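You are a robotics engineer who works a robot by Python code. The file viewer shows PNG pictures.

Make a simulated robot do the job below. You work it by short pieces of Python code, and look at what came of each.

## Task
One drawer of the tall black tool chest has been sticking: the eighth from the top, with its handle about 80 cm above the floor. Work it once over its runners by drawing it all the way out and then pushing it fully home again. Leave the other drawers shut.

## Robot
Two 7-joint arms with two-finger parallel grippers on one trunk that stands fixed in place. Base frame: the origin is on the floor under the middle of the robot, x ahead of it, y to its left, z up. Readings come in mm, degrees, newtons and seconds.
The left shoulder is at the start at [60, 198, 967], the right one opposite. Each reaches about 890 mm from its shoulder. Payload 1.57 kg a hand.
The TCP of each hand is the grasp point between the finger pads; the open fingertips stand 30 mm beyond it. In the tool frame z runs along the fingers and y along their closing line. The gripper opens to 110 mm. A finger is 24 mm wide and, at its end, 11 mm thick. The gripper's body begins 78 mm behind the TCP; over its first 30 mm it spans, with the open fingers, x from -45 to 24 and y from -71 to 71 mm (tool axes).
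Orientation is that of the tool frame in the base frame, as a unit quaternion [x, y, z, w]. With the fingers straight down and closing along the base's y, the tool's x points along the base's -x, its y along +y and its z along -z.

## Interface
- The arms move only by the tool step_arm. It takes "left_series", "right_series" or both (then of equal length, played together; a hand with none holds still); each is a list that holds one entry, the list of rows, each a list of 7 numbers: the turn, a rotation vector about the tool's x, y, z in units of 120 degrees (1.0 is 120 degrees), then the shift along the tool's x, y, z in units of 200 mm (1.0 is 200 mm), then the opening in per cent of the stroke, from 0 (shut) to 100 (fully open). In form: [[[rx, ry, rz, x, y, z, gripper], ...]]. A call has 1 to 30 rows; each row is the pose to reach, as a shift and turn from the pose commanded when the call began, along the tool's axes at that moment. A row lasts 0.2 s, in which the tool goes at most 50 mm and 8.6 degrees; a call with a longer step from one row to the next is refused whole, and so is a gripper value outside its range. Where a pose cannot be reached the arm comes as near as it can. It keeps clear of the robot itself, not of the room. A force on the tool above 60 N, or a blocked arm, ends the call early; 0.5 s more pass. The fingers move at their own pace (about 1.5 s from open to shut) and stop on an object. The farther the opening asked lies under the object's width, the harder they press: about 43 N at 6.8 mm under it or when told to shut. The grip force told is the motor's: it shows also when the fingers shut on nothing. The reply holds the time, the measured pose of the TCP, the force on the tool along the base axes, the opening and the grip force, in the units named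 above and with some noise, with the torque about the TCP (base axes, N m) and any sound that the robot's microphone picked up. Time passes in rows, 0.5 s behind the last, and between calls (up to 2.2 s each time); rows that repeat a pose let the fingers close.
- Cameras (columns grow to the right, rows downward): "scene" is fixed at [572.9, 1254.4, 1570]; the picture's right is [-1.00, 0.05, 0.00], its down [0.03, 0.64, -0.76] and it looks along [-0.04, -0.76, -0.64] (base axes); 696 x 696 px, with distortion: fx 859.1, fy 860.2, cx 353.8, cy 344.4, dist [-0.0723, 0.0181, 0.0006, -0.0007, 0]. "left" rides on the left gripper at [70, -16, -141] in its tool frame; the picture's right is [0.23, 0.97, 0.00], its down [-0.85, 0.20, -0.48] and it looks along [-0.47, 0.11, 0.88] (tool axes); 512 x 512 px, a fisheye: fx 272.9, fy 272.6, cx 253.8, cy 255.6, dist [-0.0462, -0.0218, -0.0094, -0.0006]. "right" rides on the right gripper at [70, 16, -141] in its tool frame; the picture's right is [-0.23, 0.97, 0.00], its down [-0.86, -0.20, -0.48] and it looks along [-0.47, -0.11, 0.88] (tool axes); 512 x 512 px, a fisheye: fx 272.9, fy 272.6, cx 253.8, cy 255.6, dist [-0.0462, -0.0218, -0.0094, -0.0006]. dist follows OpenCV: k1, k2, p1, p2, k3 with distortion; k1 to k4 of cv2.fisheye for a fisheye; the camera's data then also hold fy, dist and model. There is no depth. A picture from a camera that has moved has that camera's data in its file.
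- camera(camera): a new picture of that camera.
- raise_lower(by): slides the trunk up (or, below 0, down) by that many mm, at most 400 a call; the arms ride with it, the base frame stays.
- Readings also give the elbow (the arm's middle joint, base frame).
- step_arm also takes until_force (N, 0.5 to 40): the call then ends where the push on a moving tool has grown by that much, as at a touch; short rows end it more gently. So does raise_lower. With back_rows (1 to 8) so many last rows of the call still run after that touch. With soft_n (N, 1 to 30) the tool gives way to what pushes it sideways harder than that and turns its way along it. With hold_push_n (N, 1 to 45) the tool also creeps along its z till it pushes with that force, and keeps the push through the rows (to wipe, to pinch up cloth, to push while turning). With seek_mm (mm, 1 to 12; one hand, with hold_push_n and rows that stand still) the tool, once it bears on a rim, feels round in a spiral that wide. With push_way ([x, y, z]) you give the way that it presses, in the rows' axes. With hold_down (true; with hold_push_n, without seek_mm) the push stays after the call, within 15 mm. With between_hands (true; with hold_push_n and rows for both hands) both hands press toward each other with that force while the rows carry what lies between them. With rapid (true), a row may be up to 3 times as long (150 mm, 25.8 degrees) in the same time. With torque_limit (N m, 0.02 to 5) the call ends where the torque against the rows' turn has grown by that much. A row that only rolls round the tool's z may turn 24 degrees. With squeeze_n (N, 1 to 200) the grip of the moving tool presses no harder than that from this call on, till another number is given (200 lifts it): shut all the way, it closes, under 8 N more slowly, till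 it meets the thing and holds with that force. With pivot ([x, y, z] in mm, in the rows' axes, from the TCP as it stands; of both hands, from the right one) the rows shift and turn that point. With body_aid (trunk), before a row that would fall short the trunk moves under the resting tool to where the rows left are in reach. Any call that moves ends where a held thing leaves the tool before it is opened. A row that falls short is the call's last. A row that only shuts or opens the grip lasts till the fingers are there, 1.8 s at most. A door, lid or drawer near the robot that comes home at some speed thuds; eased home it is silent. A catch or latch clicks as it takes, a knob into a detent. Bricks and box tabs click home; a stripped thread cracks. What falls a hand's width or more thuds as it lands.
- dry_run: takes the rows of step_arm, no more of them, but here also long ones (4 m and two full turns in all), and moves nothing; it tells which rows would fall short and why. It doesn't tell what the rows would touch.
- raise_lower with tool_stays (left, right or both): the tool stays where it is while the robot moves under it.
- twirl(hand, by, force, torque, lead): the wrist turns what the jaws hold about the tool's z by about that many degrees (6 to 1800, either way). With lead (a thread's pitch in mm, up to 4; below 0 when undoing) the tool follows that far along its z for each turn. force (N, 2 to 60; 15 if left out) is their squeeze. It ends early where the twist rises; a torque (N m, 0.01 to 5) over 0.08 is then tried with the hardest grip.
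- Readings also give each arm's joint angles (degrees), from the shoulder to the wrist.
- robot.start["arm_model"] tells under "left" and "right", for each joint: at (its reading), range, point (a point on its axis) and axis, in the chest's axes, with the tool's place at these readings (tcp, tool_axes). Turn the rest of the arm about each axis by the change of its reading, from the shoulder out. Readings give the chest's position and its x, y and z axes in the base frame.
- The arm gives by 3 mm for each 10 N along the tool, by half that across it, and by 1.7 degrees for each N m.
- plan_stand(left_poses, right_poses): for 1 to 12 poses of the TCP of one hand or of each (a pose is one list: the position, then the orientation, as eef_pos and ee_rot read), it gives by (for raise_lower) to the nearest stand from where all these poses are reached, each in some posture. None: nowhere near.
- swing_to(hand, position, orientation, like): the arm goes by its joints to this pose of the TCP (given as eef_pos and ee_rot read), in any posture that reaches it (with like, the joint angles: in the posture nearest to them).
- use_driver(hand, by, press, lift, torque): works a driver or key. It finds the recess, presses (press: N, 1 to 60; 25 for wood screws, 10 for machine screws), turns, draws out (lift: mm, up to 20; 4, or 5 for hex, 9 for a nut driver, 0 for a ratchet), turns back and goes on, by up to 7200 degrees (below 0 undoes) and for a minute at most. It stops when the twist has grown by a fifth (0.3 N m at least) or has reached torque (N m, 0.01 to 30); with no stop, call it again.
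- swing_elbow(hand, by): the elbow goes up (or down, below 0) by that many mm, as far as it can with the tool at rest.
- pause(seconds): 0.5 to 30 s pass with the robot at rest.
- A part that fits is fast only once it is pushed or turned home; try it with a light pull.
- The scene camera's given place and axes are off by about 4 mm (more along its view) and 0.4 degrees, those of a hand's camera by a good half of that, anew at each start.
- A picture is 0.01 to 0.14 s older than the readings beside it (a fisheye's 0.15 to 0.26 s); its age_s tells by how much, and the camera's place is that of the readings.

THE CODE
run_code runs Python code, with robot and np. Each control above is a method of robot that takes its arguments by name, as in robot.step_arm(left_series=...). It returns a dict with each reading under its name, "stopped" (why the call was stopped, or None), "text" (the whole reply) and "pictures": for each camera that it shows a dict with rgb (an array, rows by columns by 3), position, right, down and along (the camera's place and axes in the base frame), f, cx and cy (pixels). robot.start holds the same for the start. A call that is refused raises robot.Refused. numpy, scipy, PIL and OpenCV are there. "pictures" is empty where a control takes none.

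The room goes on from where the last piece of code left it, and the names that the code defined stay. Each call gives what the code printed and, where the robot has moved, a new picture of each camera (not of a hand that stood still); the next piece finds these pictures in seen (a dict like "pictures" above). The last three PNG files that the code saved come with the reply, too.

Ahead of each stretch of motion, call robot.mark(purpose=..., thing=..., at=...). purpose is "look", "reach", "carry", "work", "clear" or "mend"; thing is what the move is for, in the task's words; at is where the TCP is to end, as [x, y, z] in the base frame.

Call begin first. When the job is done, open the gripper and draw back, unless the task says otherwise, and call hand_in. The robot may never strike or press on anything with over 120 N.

Request:
begin()

```text
The code runs in /workdir/runs/start0.
clock: 0.0
left_eef_pos: [289.4, 408.5, 944.7]
left_ee_rot: [0.0, 1.0, 0.001, -0.001]
left_wrist_force: [-0.5, -1.0, -0.9]
left_moment: [-0.02, -0.02, -0.01]
left_gripper_width: 109.9
left_grip_force: 0.0
left_joint angles: [27.6, -21.4, 0.1, 121.0, -18.7, 71.9, -22.9]
left_elbow: [-8.2, 265.4, 1260.4]
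right_eef_pos: [462.9, 8.9, 990.7]
right_ee_rot: [0.0, 1.0, 0.0, 0.001]
right_wrist_force: [0.2, -0.4, 0.1]
right_moment: [-0.02, 0.0, 0.02]
right_gripper_width: 110.2
right_grip_force: 0.1
right_joint angles: [-48.3, 26.3, -17.5, 84.8, -9.4, 80.8, 34.2]
right_elbow: [181.2, -176.7, 1249.8]
trunk travel left (down, up): [-415.0, 175.0]
chest position: [0.6, 1.7, 966.8]
chest axes: [[1.0, 0.0004, -0.0009], [-0.0004, 1.0, -0.0009], [0.0009, 0.0009, 1.0]]
at 0 s; pictures: scene, right, left
```

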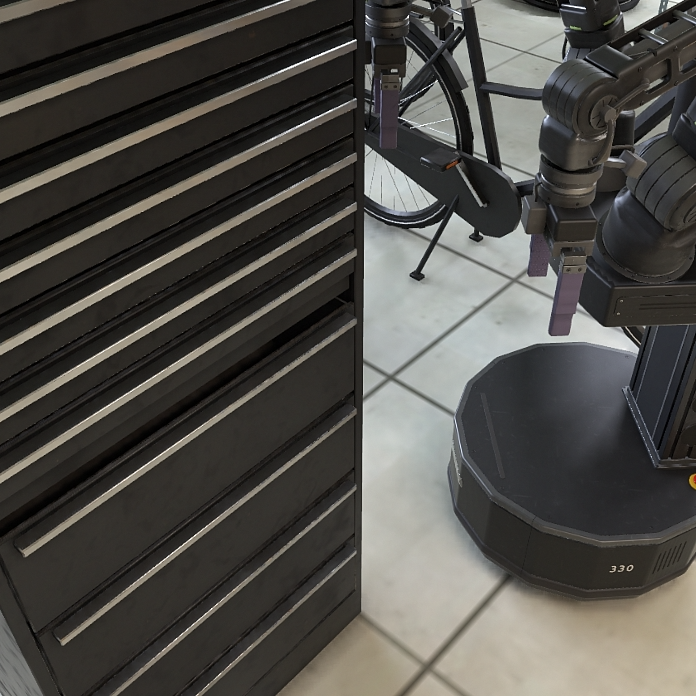

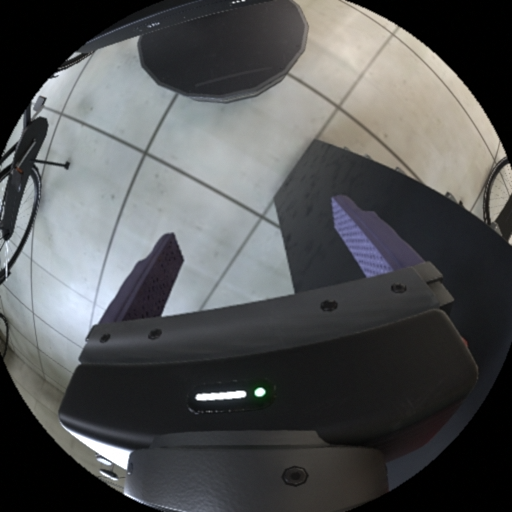

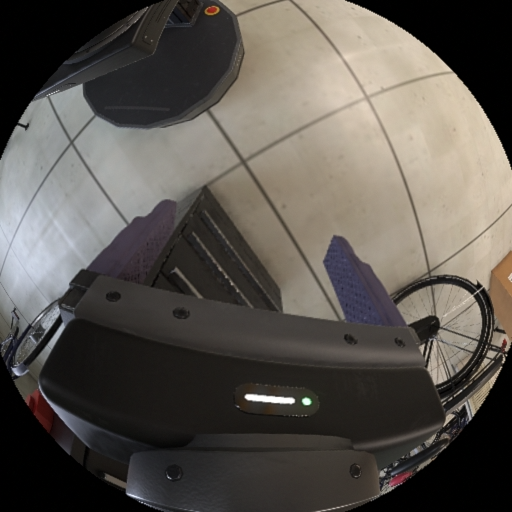

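```python
import cv2, json
from PIL import Image
from scipy.spatial.transform import Rotation as R
S=robot.start
print(S.keys())
for k,p in S['pictures'].items():
    print(k,{a:b for a,b in p.items() if a!='rgb'})
print(S['arm_model'])
def up(img,name,s=2,box=None,g=0.6):
    if box: img=img[box[1]:box[3],box[0]:box[2]]
    im=(255*(np.asarray(img,float)/255)**g).clip(0,255).astype(np.uint8)
    im=cv2.resize(im,None,fx=s,fy=s,interpolation=cv2.INTER_CUBIC)
    Image.fromarray(im).save(name)
P=S['pictures']
up(P['scene']['rgb'],'s.png',2)
up(P['left']['rgb'],'l.png',5,(120,160,320,340))
up(P['right']['rgb'],'r.png',4,(250,110,512,340))
```

```text
dict_keys(['stopped', 'text', 'clock', 'left_eef_pos', 'left_ee_rot', 'left_wrist_force', 'left_moment', 'left_gripper_width', 'left_grip_force', 'left_joint angles', 'left_elbow', 'right_eef_pos', 'right_ee_rot', 'right_wrist_force', 'right_moment', 'right_gripper_width', 'right_grip_force', 'right_joint angles', 'right_elbow', 'trunk travel left (down, up)', 'chest position', 'chest axes', 'pictures', 'arm_model'])
scene {'position': array([ 572.9, 1254.4, 1570. ]), 'right': array([-0.9987,  0.0517,  0.    ]), 'down': array([ 0.0334,  0.6439, -0.7644]), 'along': array([-0.0396, -0.7634, -0.6447]), 'f': 859.1, 'cx': 353.8, 'cy': 344.4, 'fy': 860.2, 'dist': array([-0.0723,  0.0181,  0.0006, -0.0007,  0.    ]), 'model': 'radial', 'age_s': 0.113}
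right {'position': array([ 392.5,   25.6, 1130.1]), 'right': array([ 2.273e-01,  9.738e-01, -4.000e-04]), 'down': array([ 0.8556, -0.1995,  0.4777]), 'along': array([ 0.4651, -0.109 , -0.8785]), 'f': 272.9, 'cx': 253.8, 'cy': 255.6, 'fy': 272.6, 'dist': array([-0.0462, -0.0218, -0.0094, -0.0006]), 'model': 'fisheye', 'age_s': 0.216}
left {'position': array([ 218.7,  392. , 1086.1]), 'right': array([-0.2278,  0.9737, -0.001 ]), 'down': array([0.8554, 0.2006, 0.4775]), 'along': array([ 0.4652,  0.108 , -0.8786]), 'f': 272.9, 'cx': 253.8, 'cy': 255.6, 'fy': 272.6, 'dist': array([-0.0462, -0.0218, -0.0094, -0.0006]), 'model': 'fisheye', 'age_s': 0.243}
{'left': {'at': [27.57, -21.43, 0.1, 120.97, -18.67, 71.86, -22.95], 'range': [[-129.0, 129.0], [-84.0, 118.0], [-147.0, 147.0], [2.0, 147.0], [-164.0, 164.0], [-81.0, 81.0], [-172.0, 172.0]], 'point': [[59.3, 142.8, -150.2], [59.1, 197.6, 0.5], [29.1, 212.3, 86.6], [-11.1, 265.8, 294.7], [88.0, 320.3, 293.9], [287.4, 404.8, 223.2], [287.4, 404.9, 153.2]], 'axis': [[-0.0008, 0.3421, 0.9397], [-0.4626, 0.8329, -0.3037], [0.3248, -0.1595, -0.9323], [-0.4612, 0.8339, -0.3033], [-0.8752, -0.3711, 0.3105], [-0.3901, 0.9208, 0.001], [-0.0003, -0.0012, 1.0]], 'slides': [False, False, False, False, False, False, False], 'tcp': [287.4, 405.1, -19.8], 'tool_axes': [[-1.0, -0.0002, -0.0003], [-0.0002, 1.0, 0.0012], [0.0003, 0.0012, -1.0]]}, 'right': {'at': [-48.33, 26.34, -17.49, 84.77, -9.41, 80.78, 34.21], 'range': [[-129.0, 129.0], [-84.0, 118.0], [-147.0, 147.0], [2.0, 147.0], [-164.0, 164.0], [-81.0, 81.0], [-172.0, 172.0]], 'point': [[59.3, -144.2, -150.4], [59.1, -199.3, 0.1], [86.3, -199.0, 88.4], [178.3, -178.1, 285.6], [273.8, -120.3, 303.9], [459.8, 6.2, 267.9], [459.9, 6.3, 197.9]], 'axis': [[0.0008, 0.3437, -0.9391], [-0.7473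, 0.6243, 0.2278], [0.2941, 0.0032, 0.9558], [-0.5336, 0.8302, 0.1614], [0.8165, 0.5554, -0.1578], [-0.5625, 0.8268, -0.0001], [0.002, 0.0013, -1.0]], 'slides': [False, False, False, False, False, False, False], 'tcp': [460.3, 6.5, 24.9], 'tool_axes': [[-1.0, -0.0002, -0.002], [-0.0002, 1.0, 0.0013], [0.002, 0.0013, -1.0]]}}
at 0 s; pictures: s.png, l.png, r.png
```

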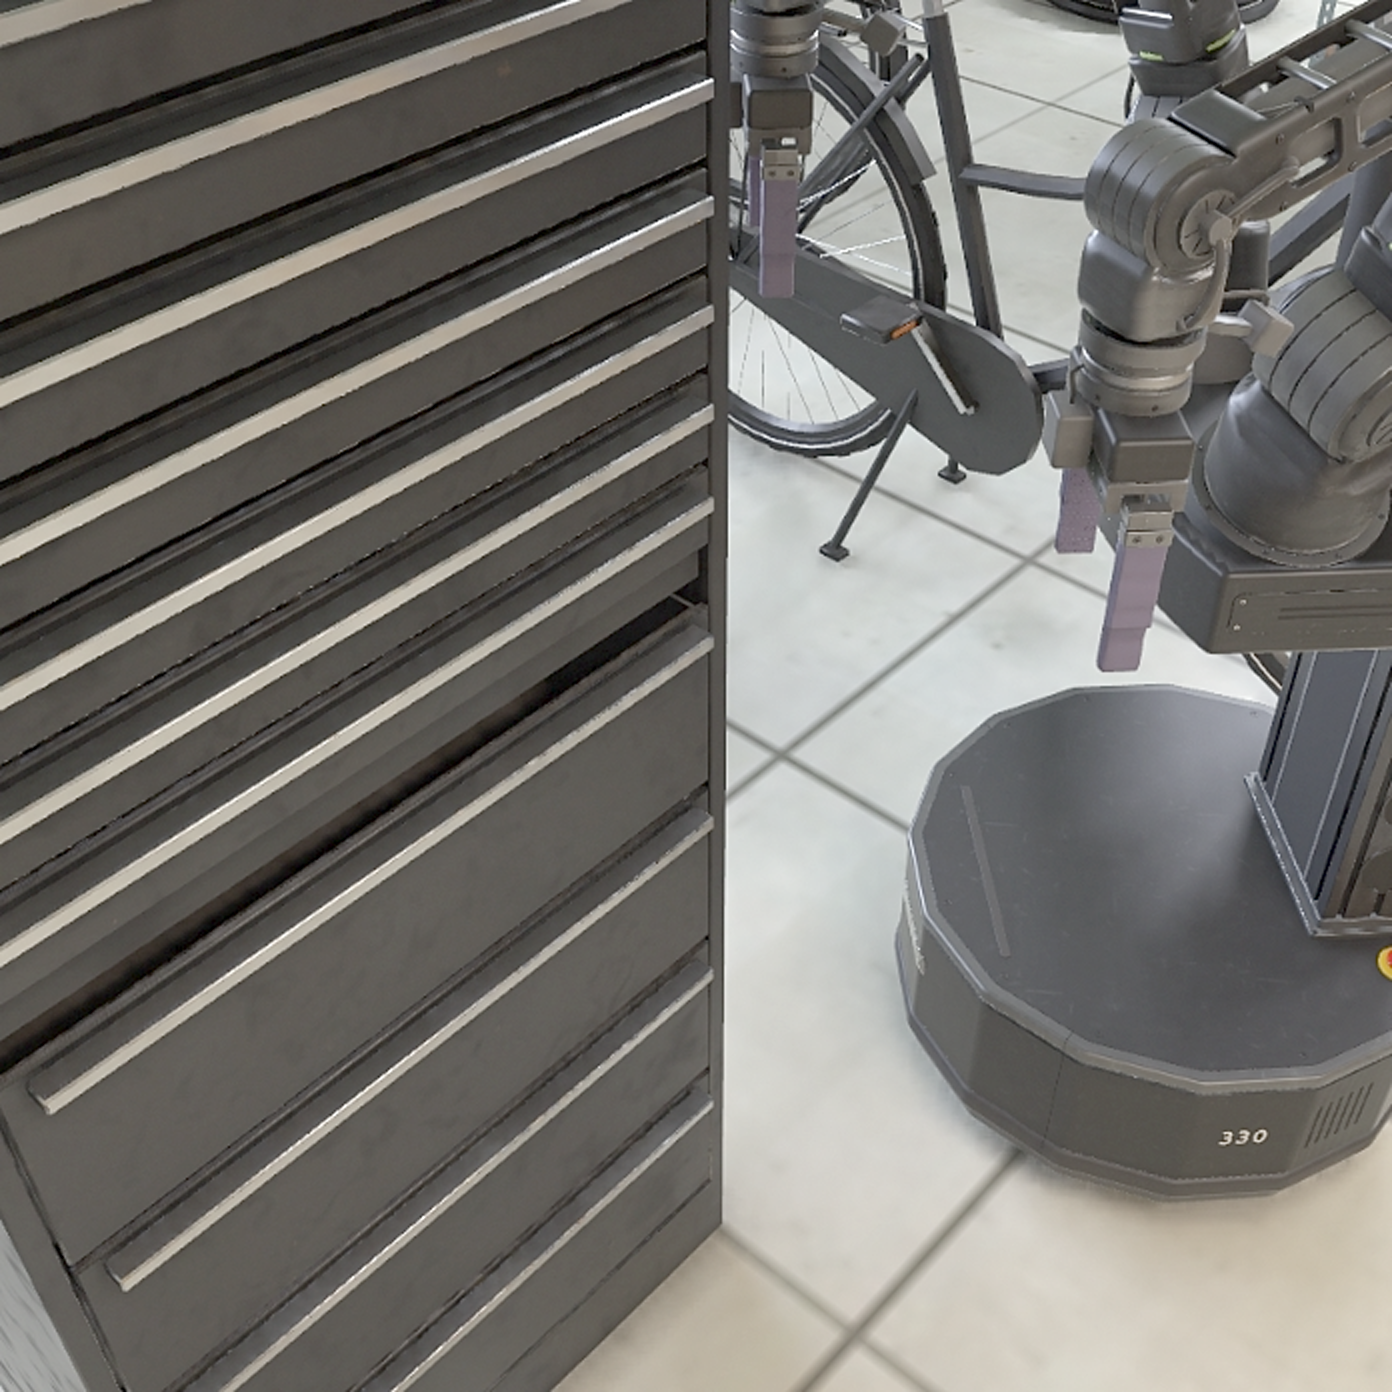

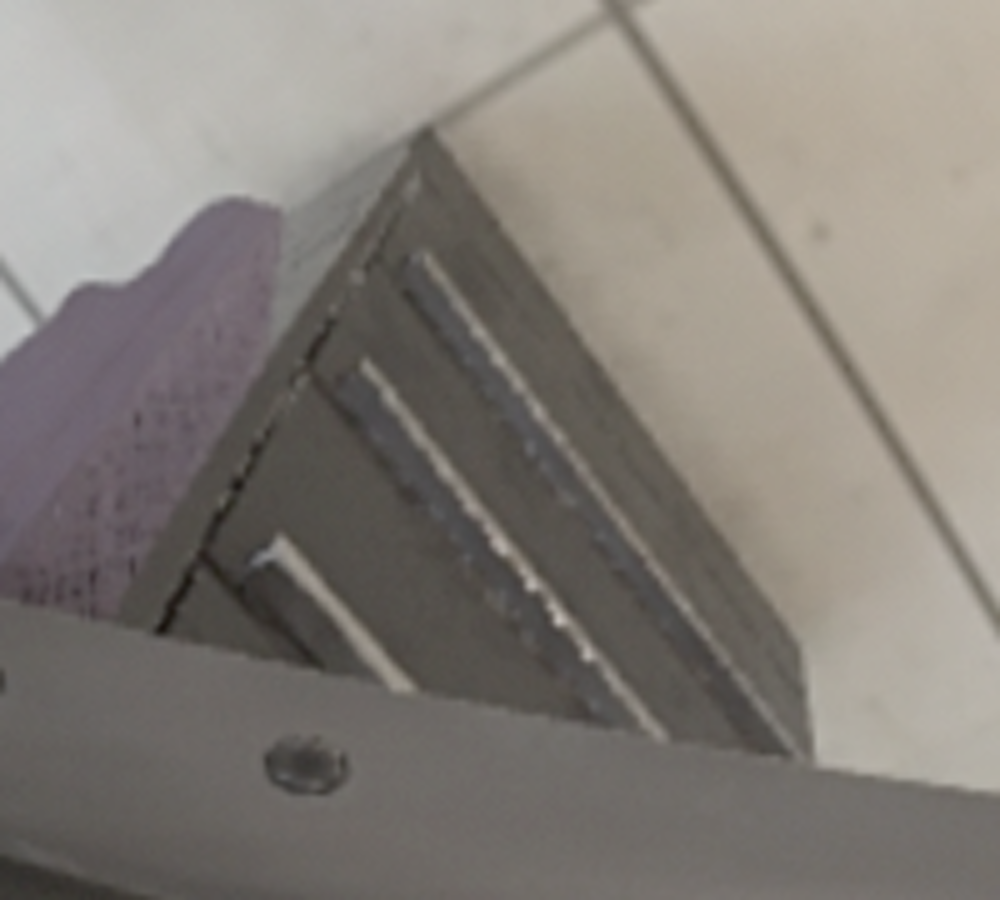

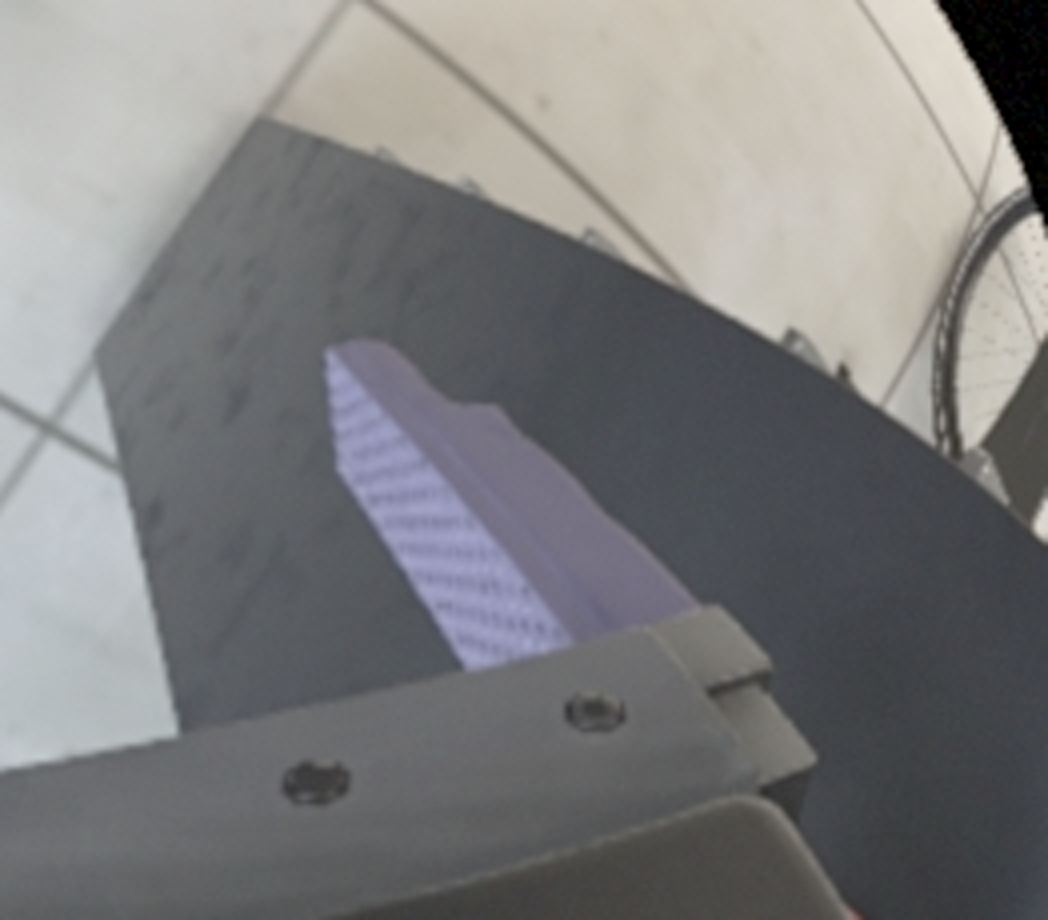

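```python
def K(p): return np.array([[p['f'],0,p['cx']],[0,p['fy'],p['cy']],[0,0,1.]])
def Rc(p): return np.array([p['right'],p['down'],p['along']]).T
def ray(p,u,v):
    pt=np.array([[[u,v]]],float)
    if p['model']=='fisheye': n=cv2.fisheye.undistortPoints(pt,K(p),np.array(p['dist']))[0,0]
    else: n=cv2.undistortPoints(pt,K(p),np.array(p['dist']))[0,0]
    d=Rc(p)@np.array([n[0],n[1],1]); return d/np.linalg.norm(d)
def proj(p,X):
    X=np.atleast_2d(np.array(X,float)); c=(X-p['position'])@Rc(p)
    if p['model']=='fisheye':
        r=np.hypot(c[:,0],c[:,1]); th=np.arctan2(r,c[:,2]); k=p['dist']
        td=th*(1+k[0]*th**2+k[1]*th**4+k[2]*th**6+k[3]*th**8)
        return np.c_[p['f']*td*c[:,0]/r+p['cx'],p['fy']*td*c[:,1]/r+p['cy']]
    return cv2.projectPoints(c,np.zeros(3),np.zeros(3),K(p),np.array(p['dist']))[0][:,0]
def hit(p,u,v,p0=(0,0,0),n=(0,0,1)):
    d=ray(p,u,v); n=np.array(n,float); t=(np.array(p0)-p['position'])@n/(d@n); return p['position']+t*d
np.set_printoptions(precision=1,suppress=True)
sc=P['scene']
def s2(u,v,s=2,o=(0,0)): return (o[0]+(u+.5)/s-.5,o[1]+(v+.5)/s-.5)
print(hit(sc,*s2(722,1225)),hit(sc,*s2(553,1391)))
print(hit(P['left'],*s2(430,124,5,(120,160))),hit(P['left'],*s2(802,648,5,(120,160))))
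print(hit(P['right'],*s2(262,117,4,(250,110))),hit(P['right'],*s2(96,355,4,(250,110))))
ims=[robot.camera(camera='scene')['pictures']['scene']['rgb'].astype(float) for i in range(6)]
avg=np.mean(ims,0)
up(avg,'a.png',8,(0,500,130,660))
up(avg,'b.png',7,(260,170,400,350))
up(avg,'c.png',7,(260,0,400,180))
```

```text
[506.6 258.    0. ] [679.6 432.8   0. ]
[514.7 257.    0. ] [947.2 693.3   0. ]
[512.9 257.3   0. ] [736.9  32.3   0. ]
at 0 s; pictures: a.png, b.png, c.png
```

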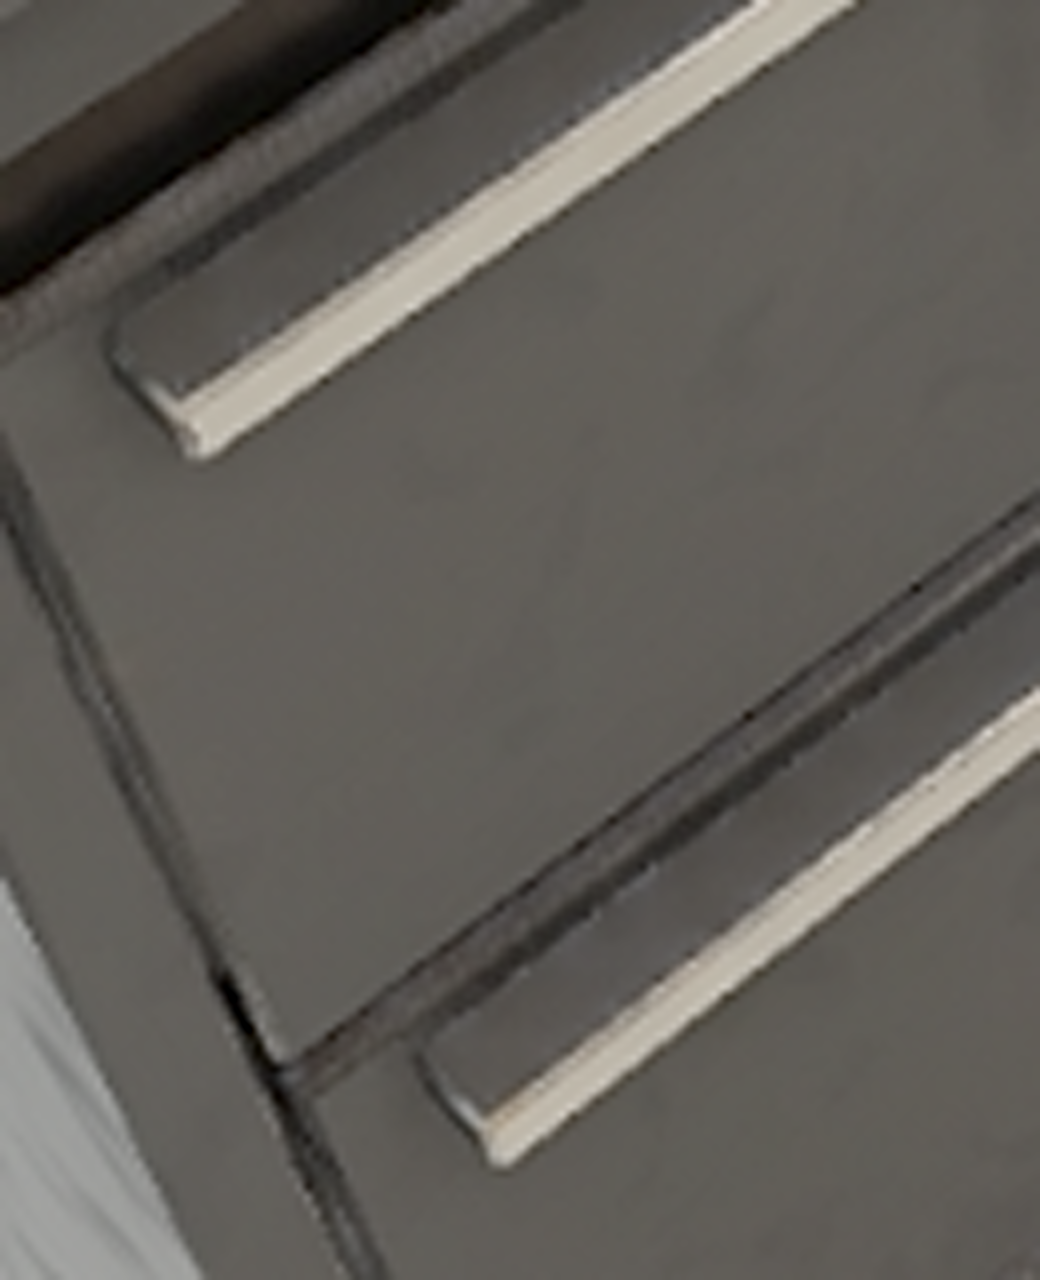

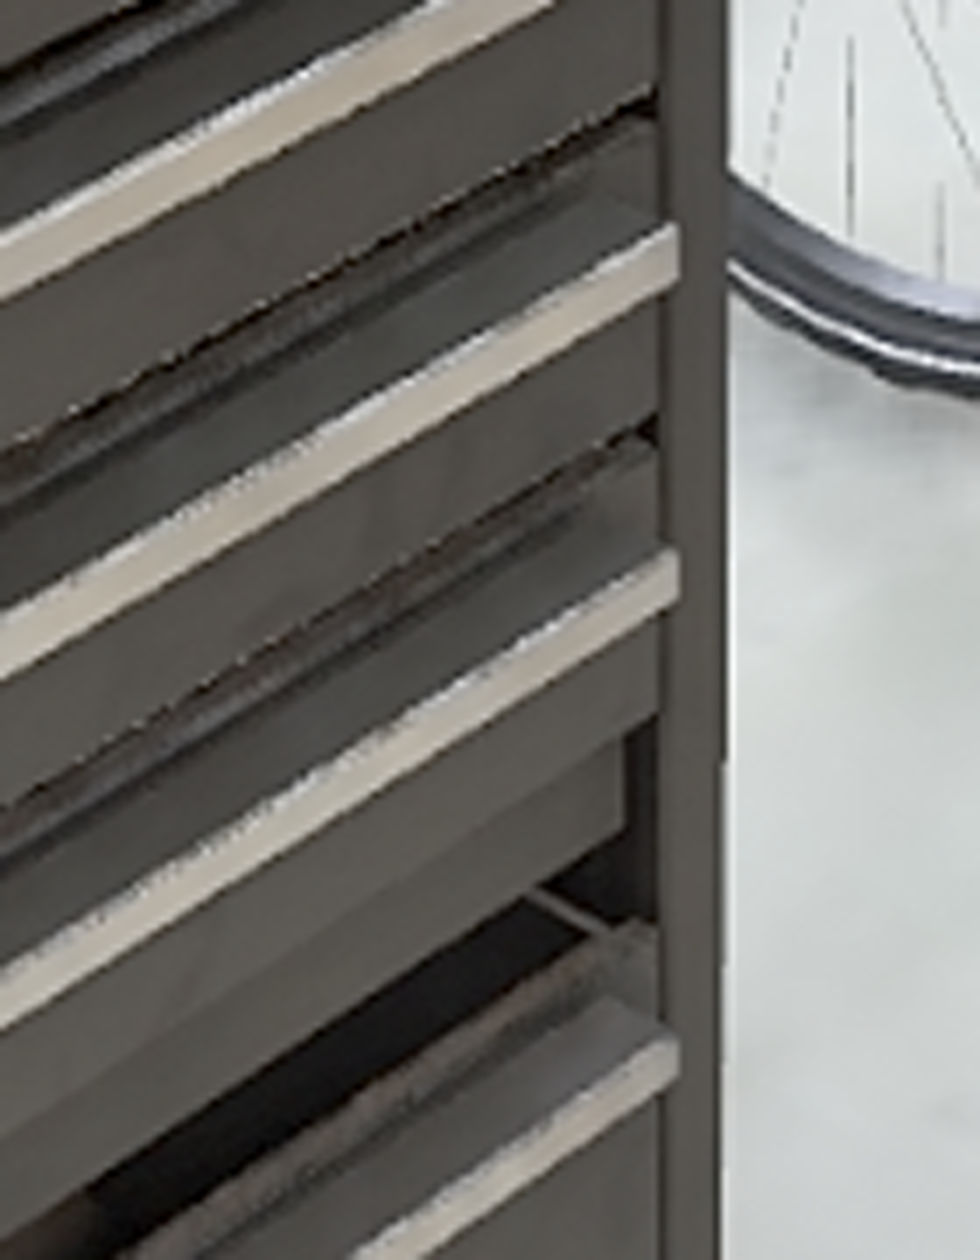

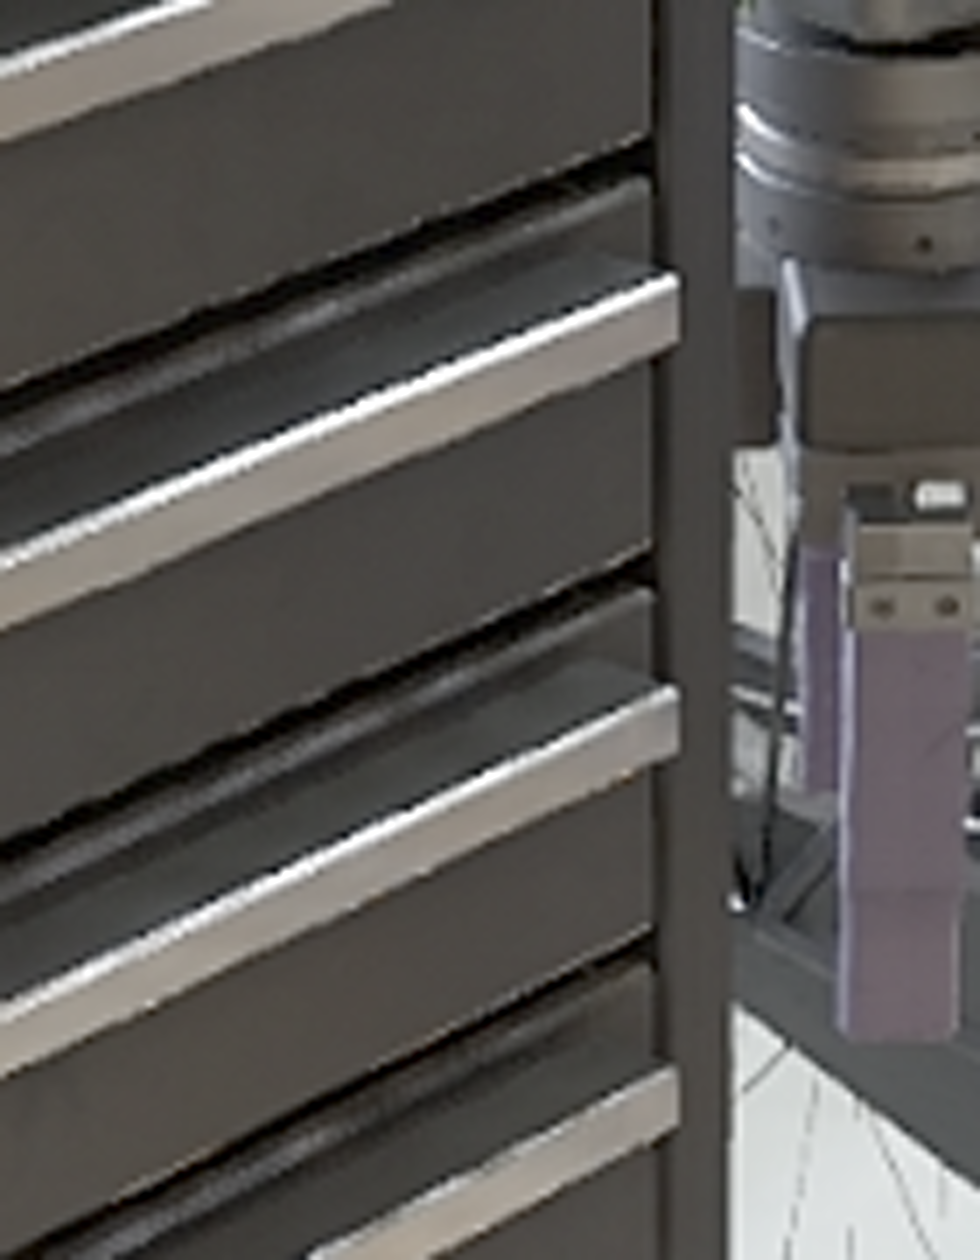

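```python
a=np.radians(45.25)
U=np.array([np.cos(a),np.sin(a),0]); N=np.array([-np.sin(a),np.cos(a),0]); Z=np.array([0,0,1.])
C=np.array([513.5,257,0]); Cs=np.array([506.6,258,0])
def loc(X,c=None):
    d=np.array(X)-(C if c is None else c); return np.array([d@U,d@N,d@Z])
def W(u,n,z): return C+u*U+n*N+z*Z
for off in (0,15,20,25):
    print(off)
    for v in (80,197,307,404,497,636,816,968,1100):
        print('  ',loc(hit(sc,*s2(712,v),Cs+off*N,N),Cs))
    print('  L',loc(hit(sc,*s2(182,402,8,(0,500)),Cs+off*N,N),Cs),loc(hit(sc,*s2(207,458,8,(0,500)),Cs+off*N,N),Cs),loc(hit(sc,*s2(118,345,8,(0,500)),Cs+off*N,N),Cs))
    print('  R',loc(hit(sc,*s2(676,548,7,(260,170)),Cs+off*N,N),Cs),loc(hit(sc,*s2(678,596,7,(260,170)),Cs+off*N,N),Cs),loc(hit(sc,*s2(605,995,7,(260,170)),Cs+off*N,N),Cs))
uu,zz=np.meshgrid(np.arange(650,-50,-1.),np.arange(1350,0,-1.))
X=Cs+uu.reshape(-1,1)*U+zz.reshape(-1,1)*Z
m=proj(sc,X).reshape(*uu.shape,2).astype(np.float32)
im=cv2.remap(avg.astype(np.uint8),m[...,0],m[...,1],cv2.INTER_CUBIC)
for z in range(0,1350,50):
    cv2.putText(im,str(z),(660,1350-z),0,0.4,(255,0,0)); cv2.line(im,(640,1350-z),(660,1350-z),(255,0,0))
up(im,'rect.png',1)
```

```text
0
   [  18.4    0.  1202.4]
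   [  18.3   -0.  1129.9]
   [  18.1   -0.  1055.8]
   [ 18.   0. 985.]
   [ 17.9   0.  911.5]
   [ 17.6   0.  789.9]
   [ 17.2  -0.  606.2]
   [ 16.8   0.  421.2]
   [ 16.3  -0.  231.2]
  L [573.  -0. 791.] [572.8  -0.  777.9] [577.9  -0.  808.7]
  R [ 17.1   0.  911.8] [ 16.4   0.  900.1] [ 38.7  -0.  813.3]
15
   [  35.2   15.  1210.9]
   [  35.1   15.  1140. ]
   [  35.    15.  1067.6]
   [ 34.9  15.  998.4]
   [ 34.8  15.  926.6]
   [ 34.5  15.  807.8]
   [ 34.1  15.  628.3]
   [ 33.7  15.  447.6]
   [ 33.2  15.  261.9]
  L [577.1  15.  808.9] [577.   15.  796.1] [581.9  15.  826.1]
  R [ 34.   15.  926.8] [ 33.4  15.  915.5] [ 55.1  15.  830.7]
20
   [  40.9   20.  1213.7]
   [  40.8   20.  1143.4]
   [  40.6   20.  1071.5]
   [  40.5   20.  1002.8]
   [ 40.4  20.  931.6]
   [ 40.1  20.  813.7]
   [ 39.7  20.  635.7]
   [ 39.3  20.  456.3]
   [ 38.8  20.  272.2]
  L [578.5  20.  814.8] [578.3  20.  802.1] [583.3  20.  831.9]
  R [ 39.6  20.  931.9] [ 39.   20.  920.6] [ 60.5  20.  836.4]
25
   [  46.5   25.  1216.5]
   [  46.4   25.  1146.7]
   [  46.3   25.  1075.4]
   [  46.1   25.  1007.3]
   [ 46.   25.  936.7]
   [ 45.8  25.  819.7]
   [ 45.4  25.  643. ]
   [ 44.9  25.  465.1]
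   [ 44.5  25.  282.4]
  L [579.9  25.  820.8] [579.7  25.  808.2] [584.6  25.  837.8]
  R [ 45.2  25.  936.9] [ 44.6  25.  925.7] [ 66.   25.  842.2]
at 0 s; pictures: rect.png
```

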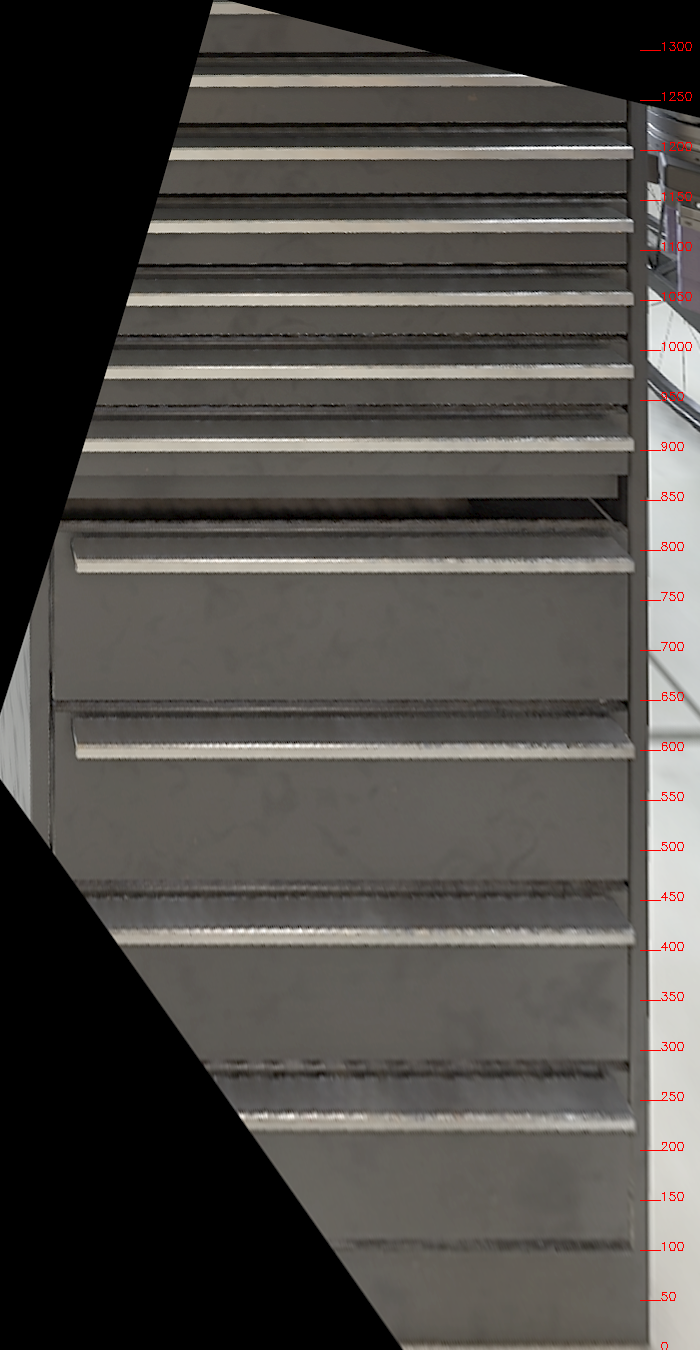

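```python
from scipy.optimize import least_squares
M=S['arm_model']['left']; CH=np.array(S['chest position']); CA=np.array(S['chest axes']).T
def fk(q,dz=0):
    Rr=np.eye(3); t=np.zeros(3); pts=[]
    for i in range(7):
        p=np.array(M['point'][i]); ax=np.array(M['axis'][i]); ax/=np.linalg.norm(ax)
        pts.append(Rr@p+t)
        Ri=R.from_rotvec(ax*np.radians(q[i]-M['at'][i])).as_matrix()
        t=t+Rr@(p-Ri@p); Rr=Rr@Ri
    f=lambda x: CH+CA@x+[0,0,dz]
    return f(Rr@np.array(M['tcp'])+t), CA@Rr@np.array(M['tool_axes']).T, np.array([f(x) for x in pts])
rg=np.array(M['range'])
def ori(yaw,upy=1,pitch=0):
    z=-N*np.cos(np.radians(yaw))+U*np.sin(np.radians(yaw)); y=Z*upy
    x=np.cross(y,z)
    Rm=R.from_matrix(np.array([x,y,z]).T)
    return R.from_rotvec(np.cross(Z,z)*np.radians(pitch))*Rm
def ik(p,Rt,q0,dz=0):
    def res(q):
        x,Rm,_=fk(q,dz)
        return np.r_[x-p,500*(R.from_matrix(Rm)*Rt.inv()).as_rotvec(),1.5*((q-rg.mean(1))/(np.diff(rg)[:,0]/2))**4]
    r=least_squares(res,np.clip(q0,rg[:,0]+1,rg[:,1]-1),bounds=(rg[:,0],rg[:,1]),max_nfev=60)
    return r.x,np.linalg.norm(r.fun[:6])
q0=np.array(S['left_joint angles'])
for u in (80,150,220,300):
  for yaw in (0,15,30):
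    poses=[list(W(u,n,807))+list(ori(yaw).as_quat()) for n in (33,130,230,300)]
    r=robot.plan_stand(left_poses=poses)
    print(u,yaw,r['text'][:200])
    q=q0
    for n in (33,250,300,330):
        q,e=ik(W(u,n,807),ori(yaw),q); print('     ',n,q,round(e,1),fk(q)[2][3])
```

```text
80 0 by: -100.0
      33 [  72.4   47.9   31.7  100.1 -116.5  -63.1  -61.3] 0.0 [ 152.9  480.  1059.9]
      250 [ 106.    56.1   51.3   87.7 -148.1  -78.9  -42.7] 0.0 [  13.   501.2 1020. ]
      300 [ 115.1   66.6   66.1   82.3 -164.   -81.   -31.4] 5.1 [-32.6 495.2 975. ]
      330 [ 117.7   66.    66.7   83.3 -164.   -81.   -31.6] 26.4 [-44.4 491.1 980.1]
80 15 by: 0.0
      33 [ 74.8  43.7  31.9 114.2 -94.1 -57.2 -80.8] 0.0 [ 139.5  476.6 1080.5]
      250 [ 108.7   46.5   43.8  102.9 -127.9  -70.5  -58.4] 0.0 [   6.1  487.7 1067.4]
      300 [ 114.1   49.7   46.9   96.7 -134.8  -74.7  -52.8] 0.0 [ -18.9  486.3 1054.1]
      330 [ 117.1   52.4   49.3   92.2 -139.1  -77.3  -49. ] 0.0 [ -33.5  485.1 1042.9]
80 30 by: 0.0
      33 [  70.3   40.8   28.1  125.6  -67.3  -61.6 -101.4] 0.1 [ 151.5  465.9 1096. ]
      250 [ 108.1   39.1   37.2  116.8 -106.   -67.4  -75.7] 0.0 [  13.3  474.7 1101.8]
      300 [ 113.4   40.6   38.1  111.1 -112.8  -70.9  -69.6] 0.0 [  -8.   472.9 1096.3]
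      330 [ 116.5   42.2   39.3  107.1 -116.8  -72.9  -65.8] 0.0 [ -21.5  472.  1090.2]
150 0 by: None
      33 [  64.3   53.5   25.8   81.4 -117.8  -68.8  -51.1] 0.0 [ 189.6  472.6 1034.6]
      250 [  99.6   69.3   62.9   67.4 -161.7  -81.   -27.8] 0.1 [ 42.5 508.6 953.7]
      300 [ 105.4   69.2   66.1   70.1 -164.   -81.   -26.9] 29.1 [ 13.6 505.7 957. ]
      330 [ 108.3   68.5   66.7   71.5 -164.   -81.   -27.1] 48.2 [ -0.3 503.4 961.9]
150 15 by: -100.0
      33 [ 69.8  48.3  30.   98.3 -99.5 -57.1 -68.7] 0.0 [ 163.1  476.8 1059. ]
      250 [ 101.5   53.7   45.9   86.9 -132.1  -69.7  -48. ] 0.0 [  32.5  501.9 1029.1]
      300 [ 106.    57.3   49.5   80.3 -139.   -74.4  -42.6] 0.0 [  11.1  502.1 1012.9]
      330 [ 108.1   59.9   52.    75.4 -143.3  -77.5  -39.1] 0.0 [   0.3  501.8 1000.4]
150 30 by: 0.0
      33 [ 63.6  42.8  23.  111.5 -70.4 -59.3 -89.5] 0.0 [ 176.   459.7 1088.7]
      250 [ 102.1   44.8   39.2  103.1 -108.   -63.4  -66.6] 0.0 [  32.3  489.5 1072.8]
      300 [ 107.1   46.8   40.7   97.5 -114.8  -66.9  -60.5] 0.0 [  10.7  489.6 1064.3]
      330 [ 109.9   48.6   42.2   93.4 -119.1  -68.9  -56.7] 0.0 [  -2.3  489.7 1056.4]
220 0 by: None
      33 [  63.5   66.9   36.3   55.8 -133.5  -70.3  -34.4] 0.0 [210.4 470.3 968.5]
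      250 [  91.2   72.9   64.7   54.9 -164.   -81.   -22.7] 33.9 [ 86.2 506.6 935.8]
      300 [  96.6   71.4   65.8   58.5 -164.   -81.   -23.2] 60.5 [ 58.1 508.5 944. ]
      330 [  99.6   70.6   66.4   60.1 -164.   -81.   -23.5] 77.6 [ 43.  508.3 948.4]
220 15 by: -100.0
      33 [  64.7   55.4   28.6   79.1 -106.7  -57.8  -55.4] 0.0 [ 191.1  474.  1025.3]
      250 [  91.7   61.9   46.2   66.1 -137.   -72.4  -37.2] 0.0 [ 77.  508.3 985.4]
      300 [  94.7   65.7   50.1   57.8 -143.6  -78.2  -32.1] 0.0 [ 63.5 509.3 966.2]
      330 [  97.4   71.4   59.9   51.2 -154.8  -81.   -26. ] 0.1 [ 52.3 508.1 940.8]
220 30 by: -100.0
      33 [ 63.1  49.   25.5  95.1 -78.1 -53.3 -78.4] 0.0 [ 188.1  466.2 1058.6]
      250 [  92.5   50.2   36.1   86.6 -109.7  -63.   -57. ] 0.0 [  69.8  499.6 1043.6]
      300 [  99.3   54.1   42.    80.7 -119.5  -64.7  -50.2] 0.0 [  40.6  503.2 1025.5]
      330 [ 101.6   56.1   43.7   76.3 -123.8  -67.1  -46.4] 0.0 [  29.6  504.1 1015.6]
300 0 by: None
      33 [  53.1   85.4   60.5   15.1 -164.   -81.   -15.6] 29.4 [269.8 415.8 895.7]
      250 [  82.5   74.9   64.2   42.4 -164.   -81.   -19.2] 82.0 [131.  498.4 926.9]
      300 [  87.9   73.5   65.2   46.2 -164.   -81.   -19.7] 104.5 [103.5 504.4 933.6]
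      330 [  90.8   72.7   65.7   48.  -164.   -81.   -20. ] 119.3 [ 88.4 506.6 937.4]
300 15 by: None
      33 [  57.    68.9   27.9   46.8 -118.2  -62.2  -36. ] 0.0 [236.3 454.  960.4]
      250 [  77.3   80.4   66.1   26.3 -164.   -81.   -17.7] 7.8 [159.2 485.6 902. ]
      300 [  83.8   78.4   67.    31.8 -164.   -81.   -18.2] 27.8 [125.7 496.7 909.6]
      330 [  87.3   77.5   67.6   34.4 -164.   -81.   -18.3] 41.5 [107.5 501.  913.9]
300 30 by: -100.0
      33 [ 49.1  55.7   8.8  71.8 -78.7 -57.5 -60.6] 0.1 [ 243.6  440.2 1032.3]
      250 [  80.7   59.5   31.3   61.4 -113.5  -64.8  -43.3] 0.0 [123.7 501.4 995.1]
      300 [  86.6   64.5   40.2   53.4 -125.8  -67.2  -36. ] 0.0 [100.1 506.7 969.8]
      330 [  87.6   67.2   42.    46.8 -130.   -70.8  -32. ] 0.0 [ 96.2 507.  955.5]
at 0 s; pictures: scene
```

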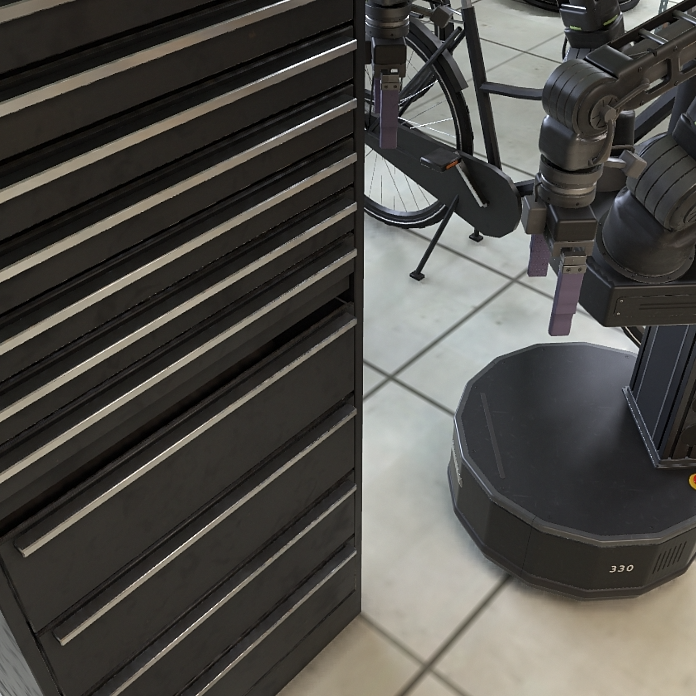

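```python
from scipy.spatial.transform import Slerp
cur_p=np.array(S['left_eef_pos']); cur_R=R.from_quat(S['left_ee_rot'])
def rows(path,p0=None,R0=None):
    p0=cur_p if p0 is None else p0; R0=cur_R if R0 is None else R0
    return [[[float(v) for v in np.r_[np.degrees((R0.inv()*Rt).as_rotvec())/120,R0.inv().apply(np.array(p)-p0)/200,g]] for p,Rt,g in path]]
def ease(n):
    t=np.arange(1,n+1)/n
    v=np.minimum(1,np.minimum(t-.5/n,1-t+.5/n)/0.2); return np.cumsum(v)/v.sum()
def seg(p0,R0,g0,p1,R1,g1,n):
    sl=Slerp([0,1],R.concatenate([R0,R1]))
    return [(p0+(p1-p0)*s,sl(min(s,1)),g0+(g1-g0)*min(s,1)) for s in ease(n)]
print(loc(cur_p))
for upy in (-1,1):
  for u,yaw in ((100,15),(120,20),(160,20),(160,25),(200,25)):
    Rt=ori(yaw,upy)
    path=seg(cur_p,cur_R,100,W(u-20,110,807),Rt,45,20)+[(W(u,n,807),Rt,45) for n in (34,100,150,200,250,280,300,320,340)]
    r=robot.dry_run(left_series=rows(path))
    print(upy,u,yaw,r['text'][:600],'\n')
```

```text
[-50.2 265.8 944.7]
-1 100 15 every row is in reach 

-1 120 20 every row is in reach 

-1 160 20 every row is in reach 

-1 160 25 every row is in reach 

-1 200 25 every row is in reach 

1 100 15 left hand would fall short: row 9, 10, 11, 12, 13, 14, 17, 18, 19, 20, 21, 22, 23, 24, 25, 26, 27, 28, 29 (row 9: joint 4 at its end (1 is at the shoulder); short by 8.0 mm and 5.0 degrees; another posture of the arm reaches the last pose; with body_aid the robot looks for a place from which the rows are in reach) 

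1 120 20 left hand would fall short: row 9, 10, 11, 12, 13, 14, 15, 16 (row 9: joint 4 at its end (1 is at the shoulder); short by 5.0 mm and 3.0 degrees; another posture of the arm reaches the last pose; with body_aid the robot looks for a place from which the rows are in reach) 

1 160 20 every row is in reach 

1 160 25 every row is in reach 

1 200 25 every row is in reach
at 0 s; pictures: scene
```

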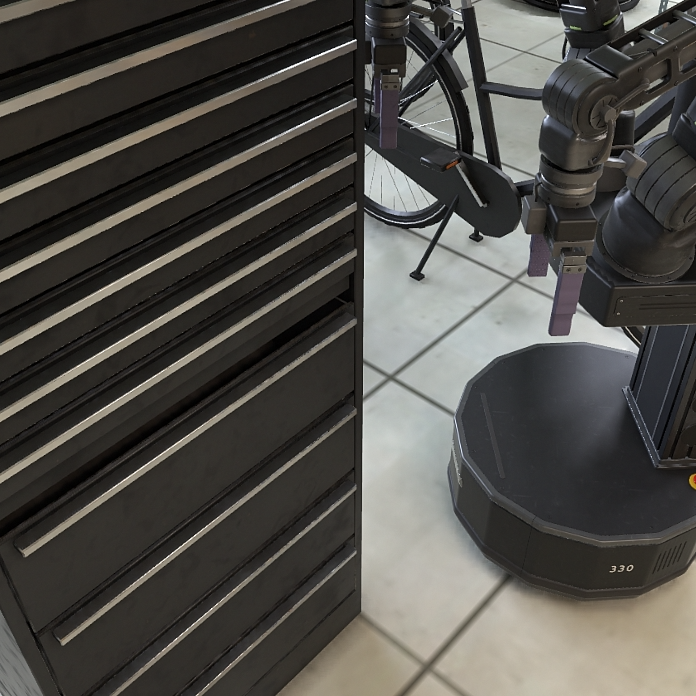

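```python
for u,yaw in ((130,10),(160,10),(160,15),(200,15),(200,20),(240,20)):
    Rt=ori(yaw,-1)
    path=seg(cur_p,cur_R,100,W(u-20,110,807),Rt,45,20)+[(W(u,n,807),Rt,45) for n in (34,100,150,200,250,280,300,320,340)]
    print(u,yaw,robot.dry_run(left_series=rows(path))['text'][:300])
Rt=ori(18,-1); u=160
path=seg(cur_p,cur_R,100,W(u-20,100,807),Rt,42,18)+[(W(u,n,807),Rt,45) for n in (34,100,200,280,340)]
q=q0
for p,Rr,g in path:
    q,e=ik(p,Rr,q); pts=fk(q)[2]
    print(q,round(e,1),loc(pts[3]),loc(pts[5]),loc(p+Rr.apply([70,-16,-141])))
```

```text
130 10 every row is in reach
160 10 every row is in reach
160 15 every row is in reach
200 15 every row is in reach
200 20 every row is in reach
240 20 every row is in reach
[ 67.8 -24.7  29.1 120.5  -3.1  68.5 -38.5] 0.0 [-370.3  302.1 1276.3] [ -47.4  267.2 1186.4] [-108.8  303.9 1084.1]
[ 64.7 -22.2  26.1 119.6  -2.6  68.1 -37. ] 0.0 [-360.7  313.2 1275.5] [ -39.4  273.6 1182. ] [-102.8  304.1 1078.9]
[ 58.  -18.5  19.5 118.3  -1.6  67.3 -34.9] 0.0 [-345.4  331.1 1272.8] [ -26.8  284.4 1173.4] [ -93.1  304.3 1069.6]
[ 42.7 -14.2   4.4 116.7  -0.3  65.9 -32.1] 0.0 [-324.9  356.2 1265.9] [ -10.5  299.3 1159. ] [ -80.2  304.1 1055.6]
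[ 12.9 -12.  -24.6 115.3   0.   63.9 -28.7] 0.0 [-304.9  385.7 1253.8] [   4.5  314.1 1141.2] [ -67.7  303.3 1040. ]
[-16.9 -13.5 -53.9 114.1   0.6  61.6 -26. ] 0.0 [-286.4  412.5 1238.2] [  17.8  327.9 1120.5] [ -56.   301.8 1023.3]
[-36.6 -17.8 -73.1 113.2   1.1  58.8 -23.6] 0.0 [-269.3  438.2 1218.8] [  29.2  340.2 1097.1] [ -45.1  299.3 1005.6]
[-48.4 -25.4 -83.1 112.4  -1.2  55.8 -19.4] 0.0 [-253.4  469.8 1189.1] [  38.9  350.7 1071.3] [-34.9 295.6 987.1]
[-54.8 -33.  -88.  111.7  -3.   52.6 -16.2] 0.0 [-239.6  495.7 1156.3] [  46.9  359.  1043.3] [-25.4 290.8 967.8]
[-58.9 -38.9 -92.1 111.   -2.   49.2 -15.8] 0.0 [-227.8  511.5 1127.6] [  53.2  364.8 1013.4] [-16.5 284.6 948. ]
[-62.3 -43.5 -96.2 110.2   1.8  45.7 -18.2] 0.0 [-216.8  520.4 1103.3] [ 58.1 367.8 981.9] [ -8.1 277.  927.8]
[ -65.4  -47.4 -100.6  109.4    8.    42.6  -22.8] 0.0 [-205.7  525.2 1080.9] [ 61.5 367.8 949.2] [ -0.3 267.8 907.4]
[ -68.6  -51.1 -105.   108.4   16.    40.1  -29.2] 0.0 [-194.4  526.9 1059.1] [ 63.8 364.6 915.8] [  7.2 257.2 887. ]
[ -71.9  -54.7 -109.3  107.1   25.6   38.6  -37.1] 0.0 [-182.5  525.8 1037.3] [ 65.  358.1 881.8] [ 14.4 245.  866.7]
[ -75.2  -58.2 -113.4  105.6   36.    38.5  -45.7] 0.0 [-170.4  521.9 1015.8] [ 65.4 348.4 848.9] [ 21.2 231.7 847.3]
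[ -77.8  -60.7 -116.3  104.3   43.6   39.2  -51.9] 0.0 [-161.4  517.2 1000.3] [ 65.2 339.5 825.5] [ 26.  221.3 833.7]
[ -79.3  -62.3 -117.9  103.4   48.1   40.   -55.4] 0.0 [-155.9  513.7  991. ] [ 65.1 333.3 811.6] [ 28.9 214.7 825.6]
[ -79.9  -62.8 -118.5  103.    49.6   40.4  -56.6] 0.0 [-154.1  512.3  987.9] [ 65.  331.1 807. ] [ 29.9 212.5 823. ]
[ -90.4  -65.2 -119.8   98.9   55.9   35.   -60.7] 0.0 [-118.2  475.3  974.5] [ 85.  265.1 807. ] [ 49.9 146.5 823. ]
[ -82.4  -63.8 -118.7   98.3   47.3   41.2  -53. ] 0.0 [-145.   504.3  982.2] [ 85.  331.1 807. ] [ 49.9 212.5 823. ]
[ -72.6  -63.9 -116.6   92.8   35.9   52.4  -42.9] 0.0 [-182.   534.8  984.4] [ 85.  431.1 807. ] [ 49.9 312.5 823. ]
[ -67.4  -66.3 -114.4   84.2   27.8   62.5  -35.6] 0.0 [-204.6  549.7  975. ] [ 85.  511.1 807. ] [ 49.9 392.5 823. ]
[ -65.4  -69.5 -112.    74.9   21.8   70.9  -30.2] 0.0 [-214.6  555.4  960.4] [ 85.  571.1 807. ] [ 49.9 452.5 823. ]
at 0 s; pictures: scene
```

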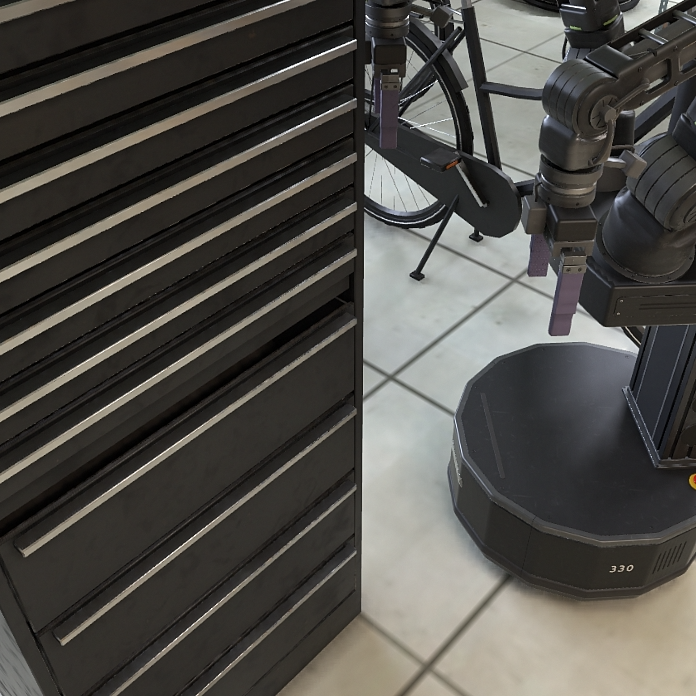

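```python
print(hit(P['left'],420,280),hit(P['left'],450,330,(0,0,330)))
Rg=ori(15,-1); ug=165
pg=W(ug,35,807); pre=pg-Rg.apply([0,0,65])
def go(path,**kw):
    global cur_p,cur_R,last
    r=robot.step_arm(left_series=rows(path),**kw); last=r
    if r['stopped'] or kw.get('soft_n') or kw.get('hold_push_n'):
        cur_p=np.array(r['left_eef_pos']); cur_R=R.from_quat(r['left_ee_rot'])
    else: cur_p=np.array(path[-1][0]); cur_R=path[-1][1]
    print(r['text']); print('stopped',r['stopped'],'loc',loc(r['left_eef_pos']),'F(u,n,z)',loc(r['left_wrist_force'],np.zeros(3)))
    return r
path=seg(cur_p,cur_R,100,pre,Rg,40,18)
d=robot.dry_run(left_series=rows(path+[(W(ug,n,807),Rg,40) for n in (35,150,250,300,340)]))['text']; print(d)
if d.startswith('every'):
    robot.mark(purpose='reach',thing='handle of the eighth drawer',at=[float(v) for v in pg])
    r=go(path)
```

```text
[ 731.9 1481.2    0. ] [ 818.7 1597.6  330. ]
every row is in reach
clock: 4.7
left_eef_pos: [548.8, 429.1, 808.2]
left_ee_rot: [-0.355, 0.612, -0.611, 0.355]
left_wrist_force: [0.7, -0.2, -0.1]
left_moment: [0.02, -0.01, -0.02]
left_gripper_width: 44.1
left_grip_force: 0.1
left_joint angles: [60.7, 41.6, 8.2, 99.0, 85.8, 73.7, -67.3]
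left_elbow: [174.9, 455.3, 1091.9]
right_eef_pos: [462.9, 9.0, 991.0]
right_ee_rot: [0.0, 1.0, -0.001, 0.001]
right_wrist_force: [-0.3, -0.2, -1.2]
right_moment: [-0.02, 0.0, 0.0]
right_gripper_width: 110.2
right_grip_force: 0.1
right_joint angles: [-48.4, 26.2, -17.5, 84.8, -9.4, 80.9, 34.2]
right_elbow: [177.6, -176.0, 1250.4]
left joints allow a turn about the tool's z of: [100.0, -240.0]
trunk travel left (down, up): [-415.0, 175.0]
chest position: [1.3, 1.3, 966.2]
chest axes: [[1.0, 0.0, -0.0014], [0.0, 1.0, -0.0014], [0.0014, 0.0014, 1.0]]
stopped None loc [147.1  96.1 808.2] F(u,n,z) [ 0.4 -0.6 -0.1]
at 5 s; pictures: scene, left
```

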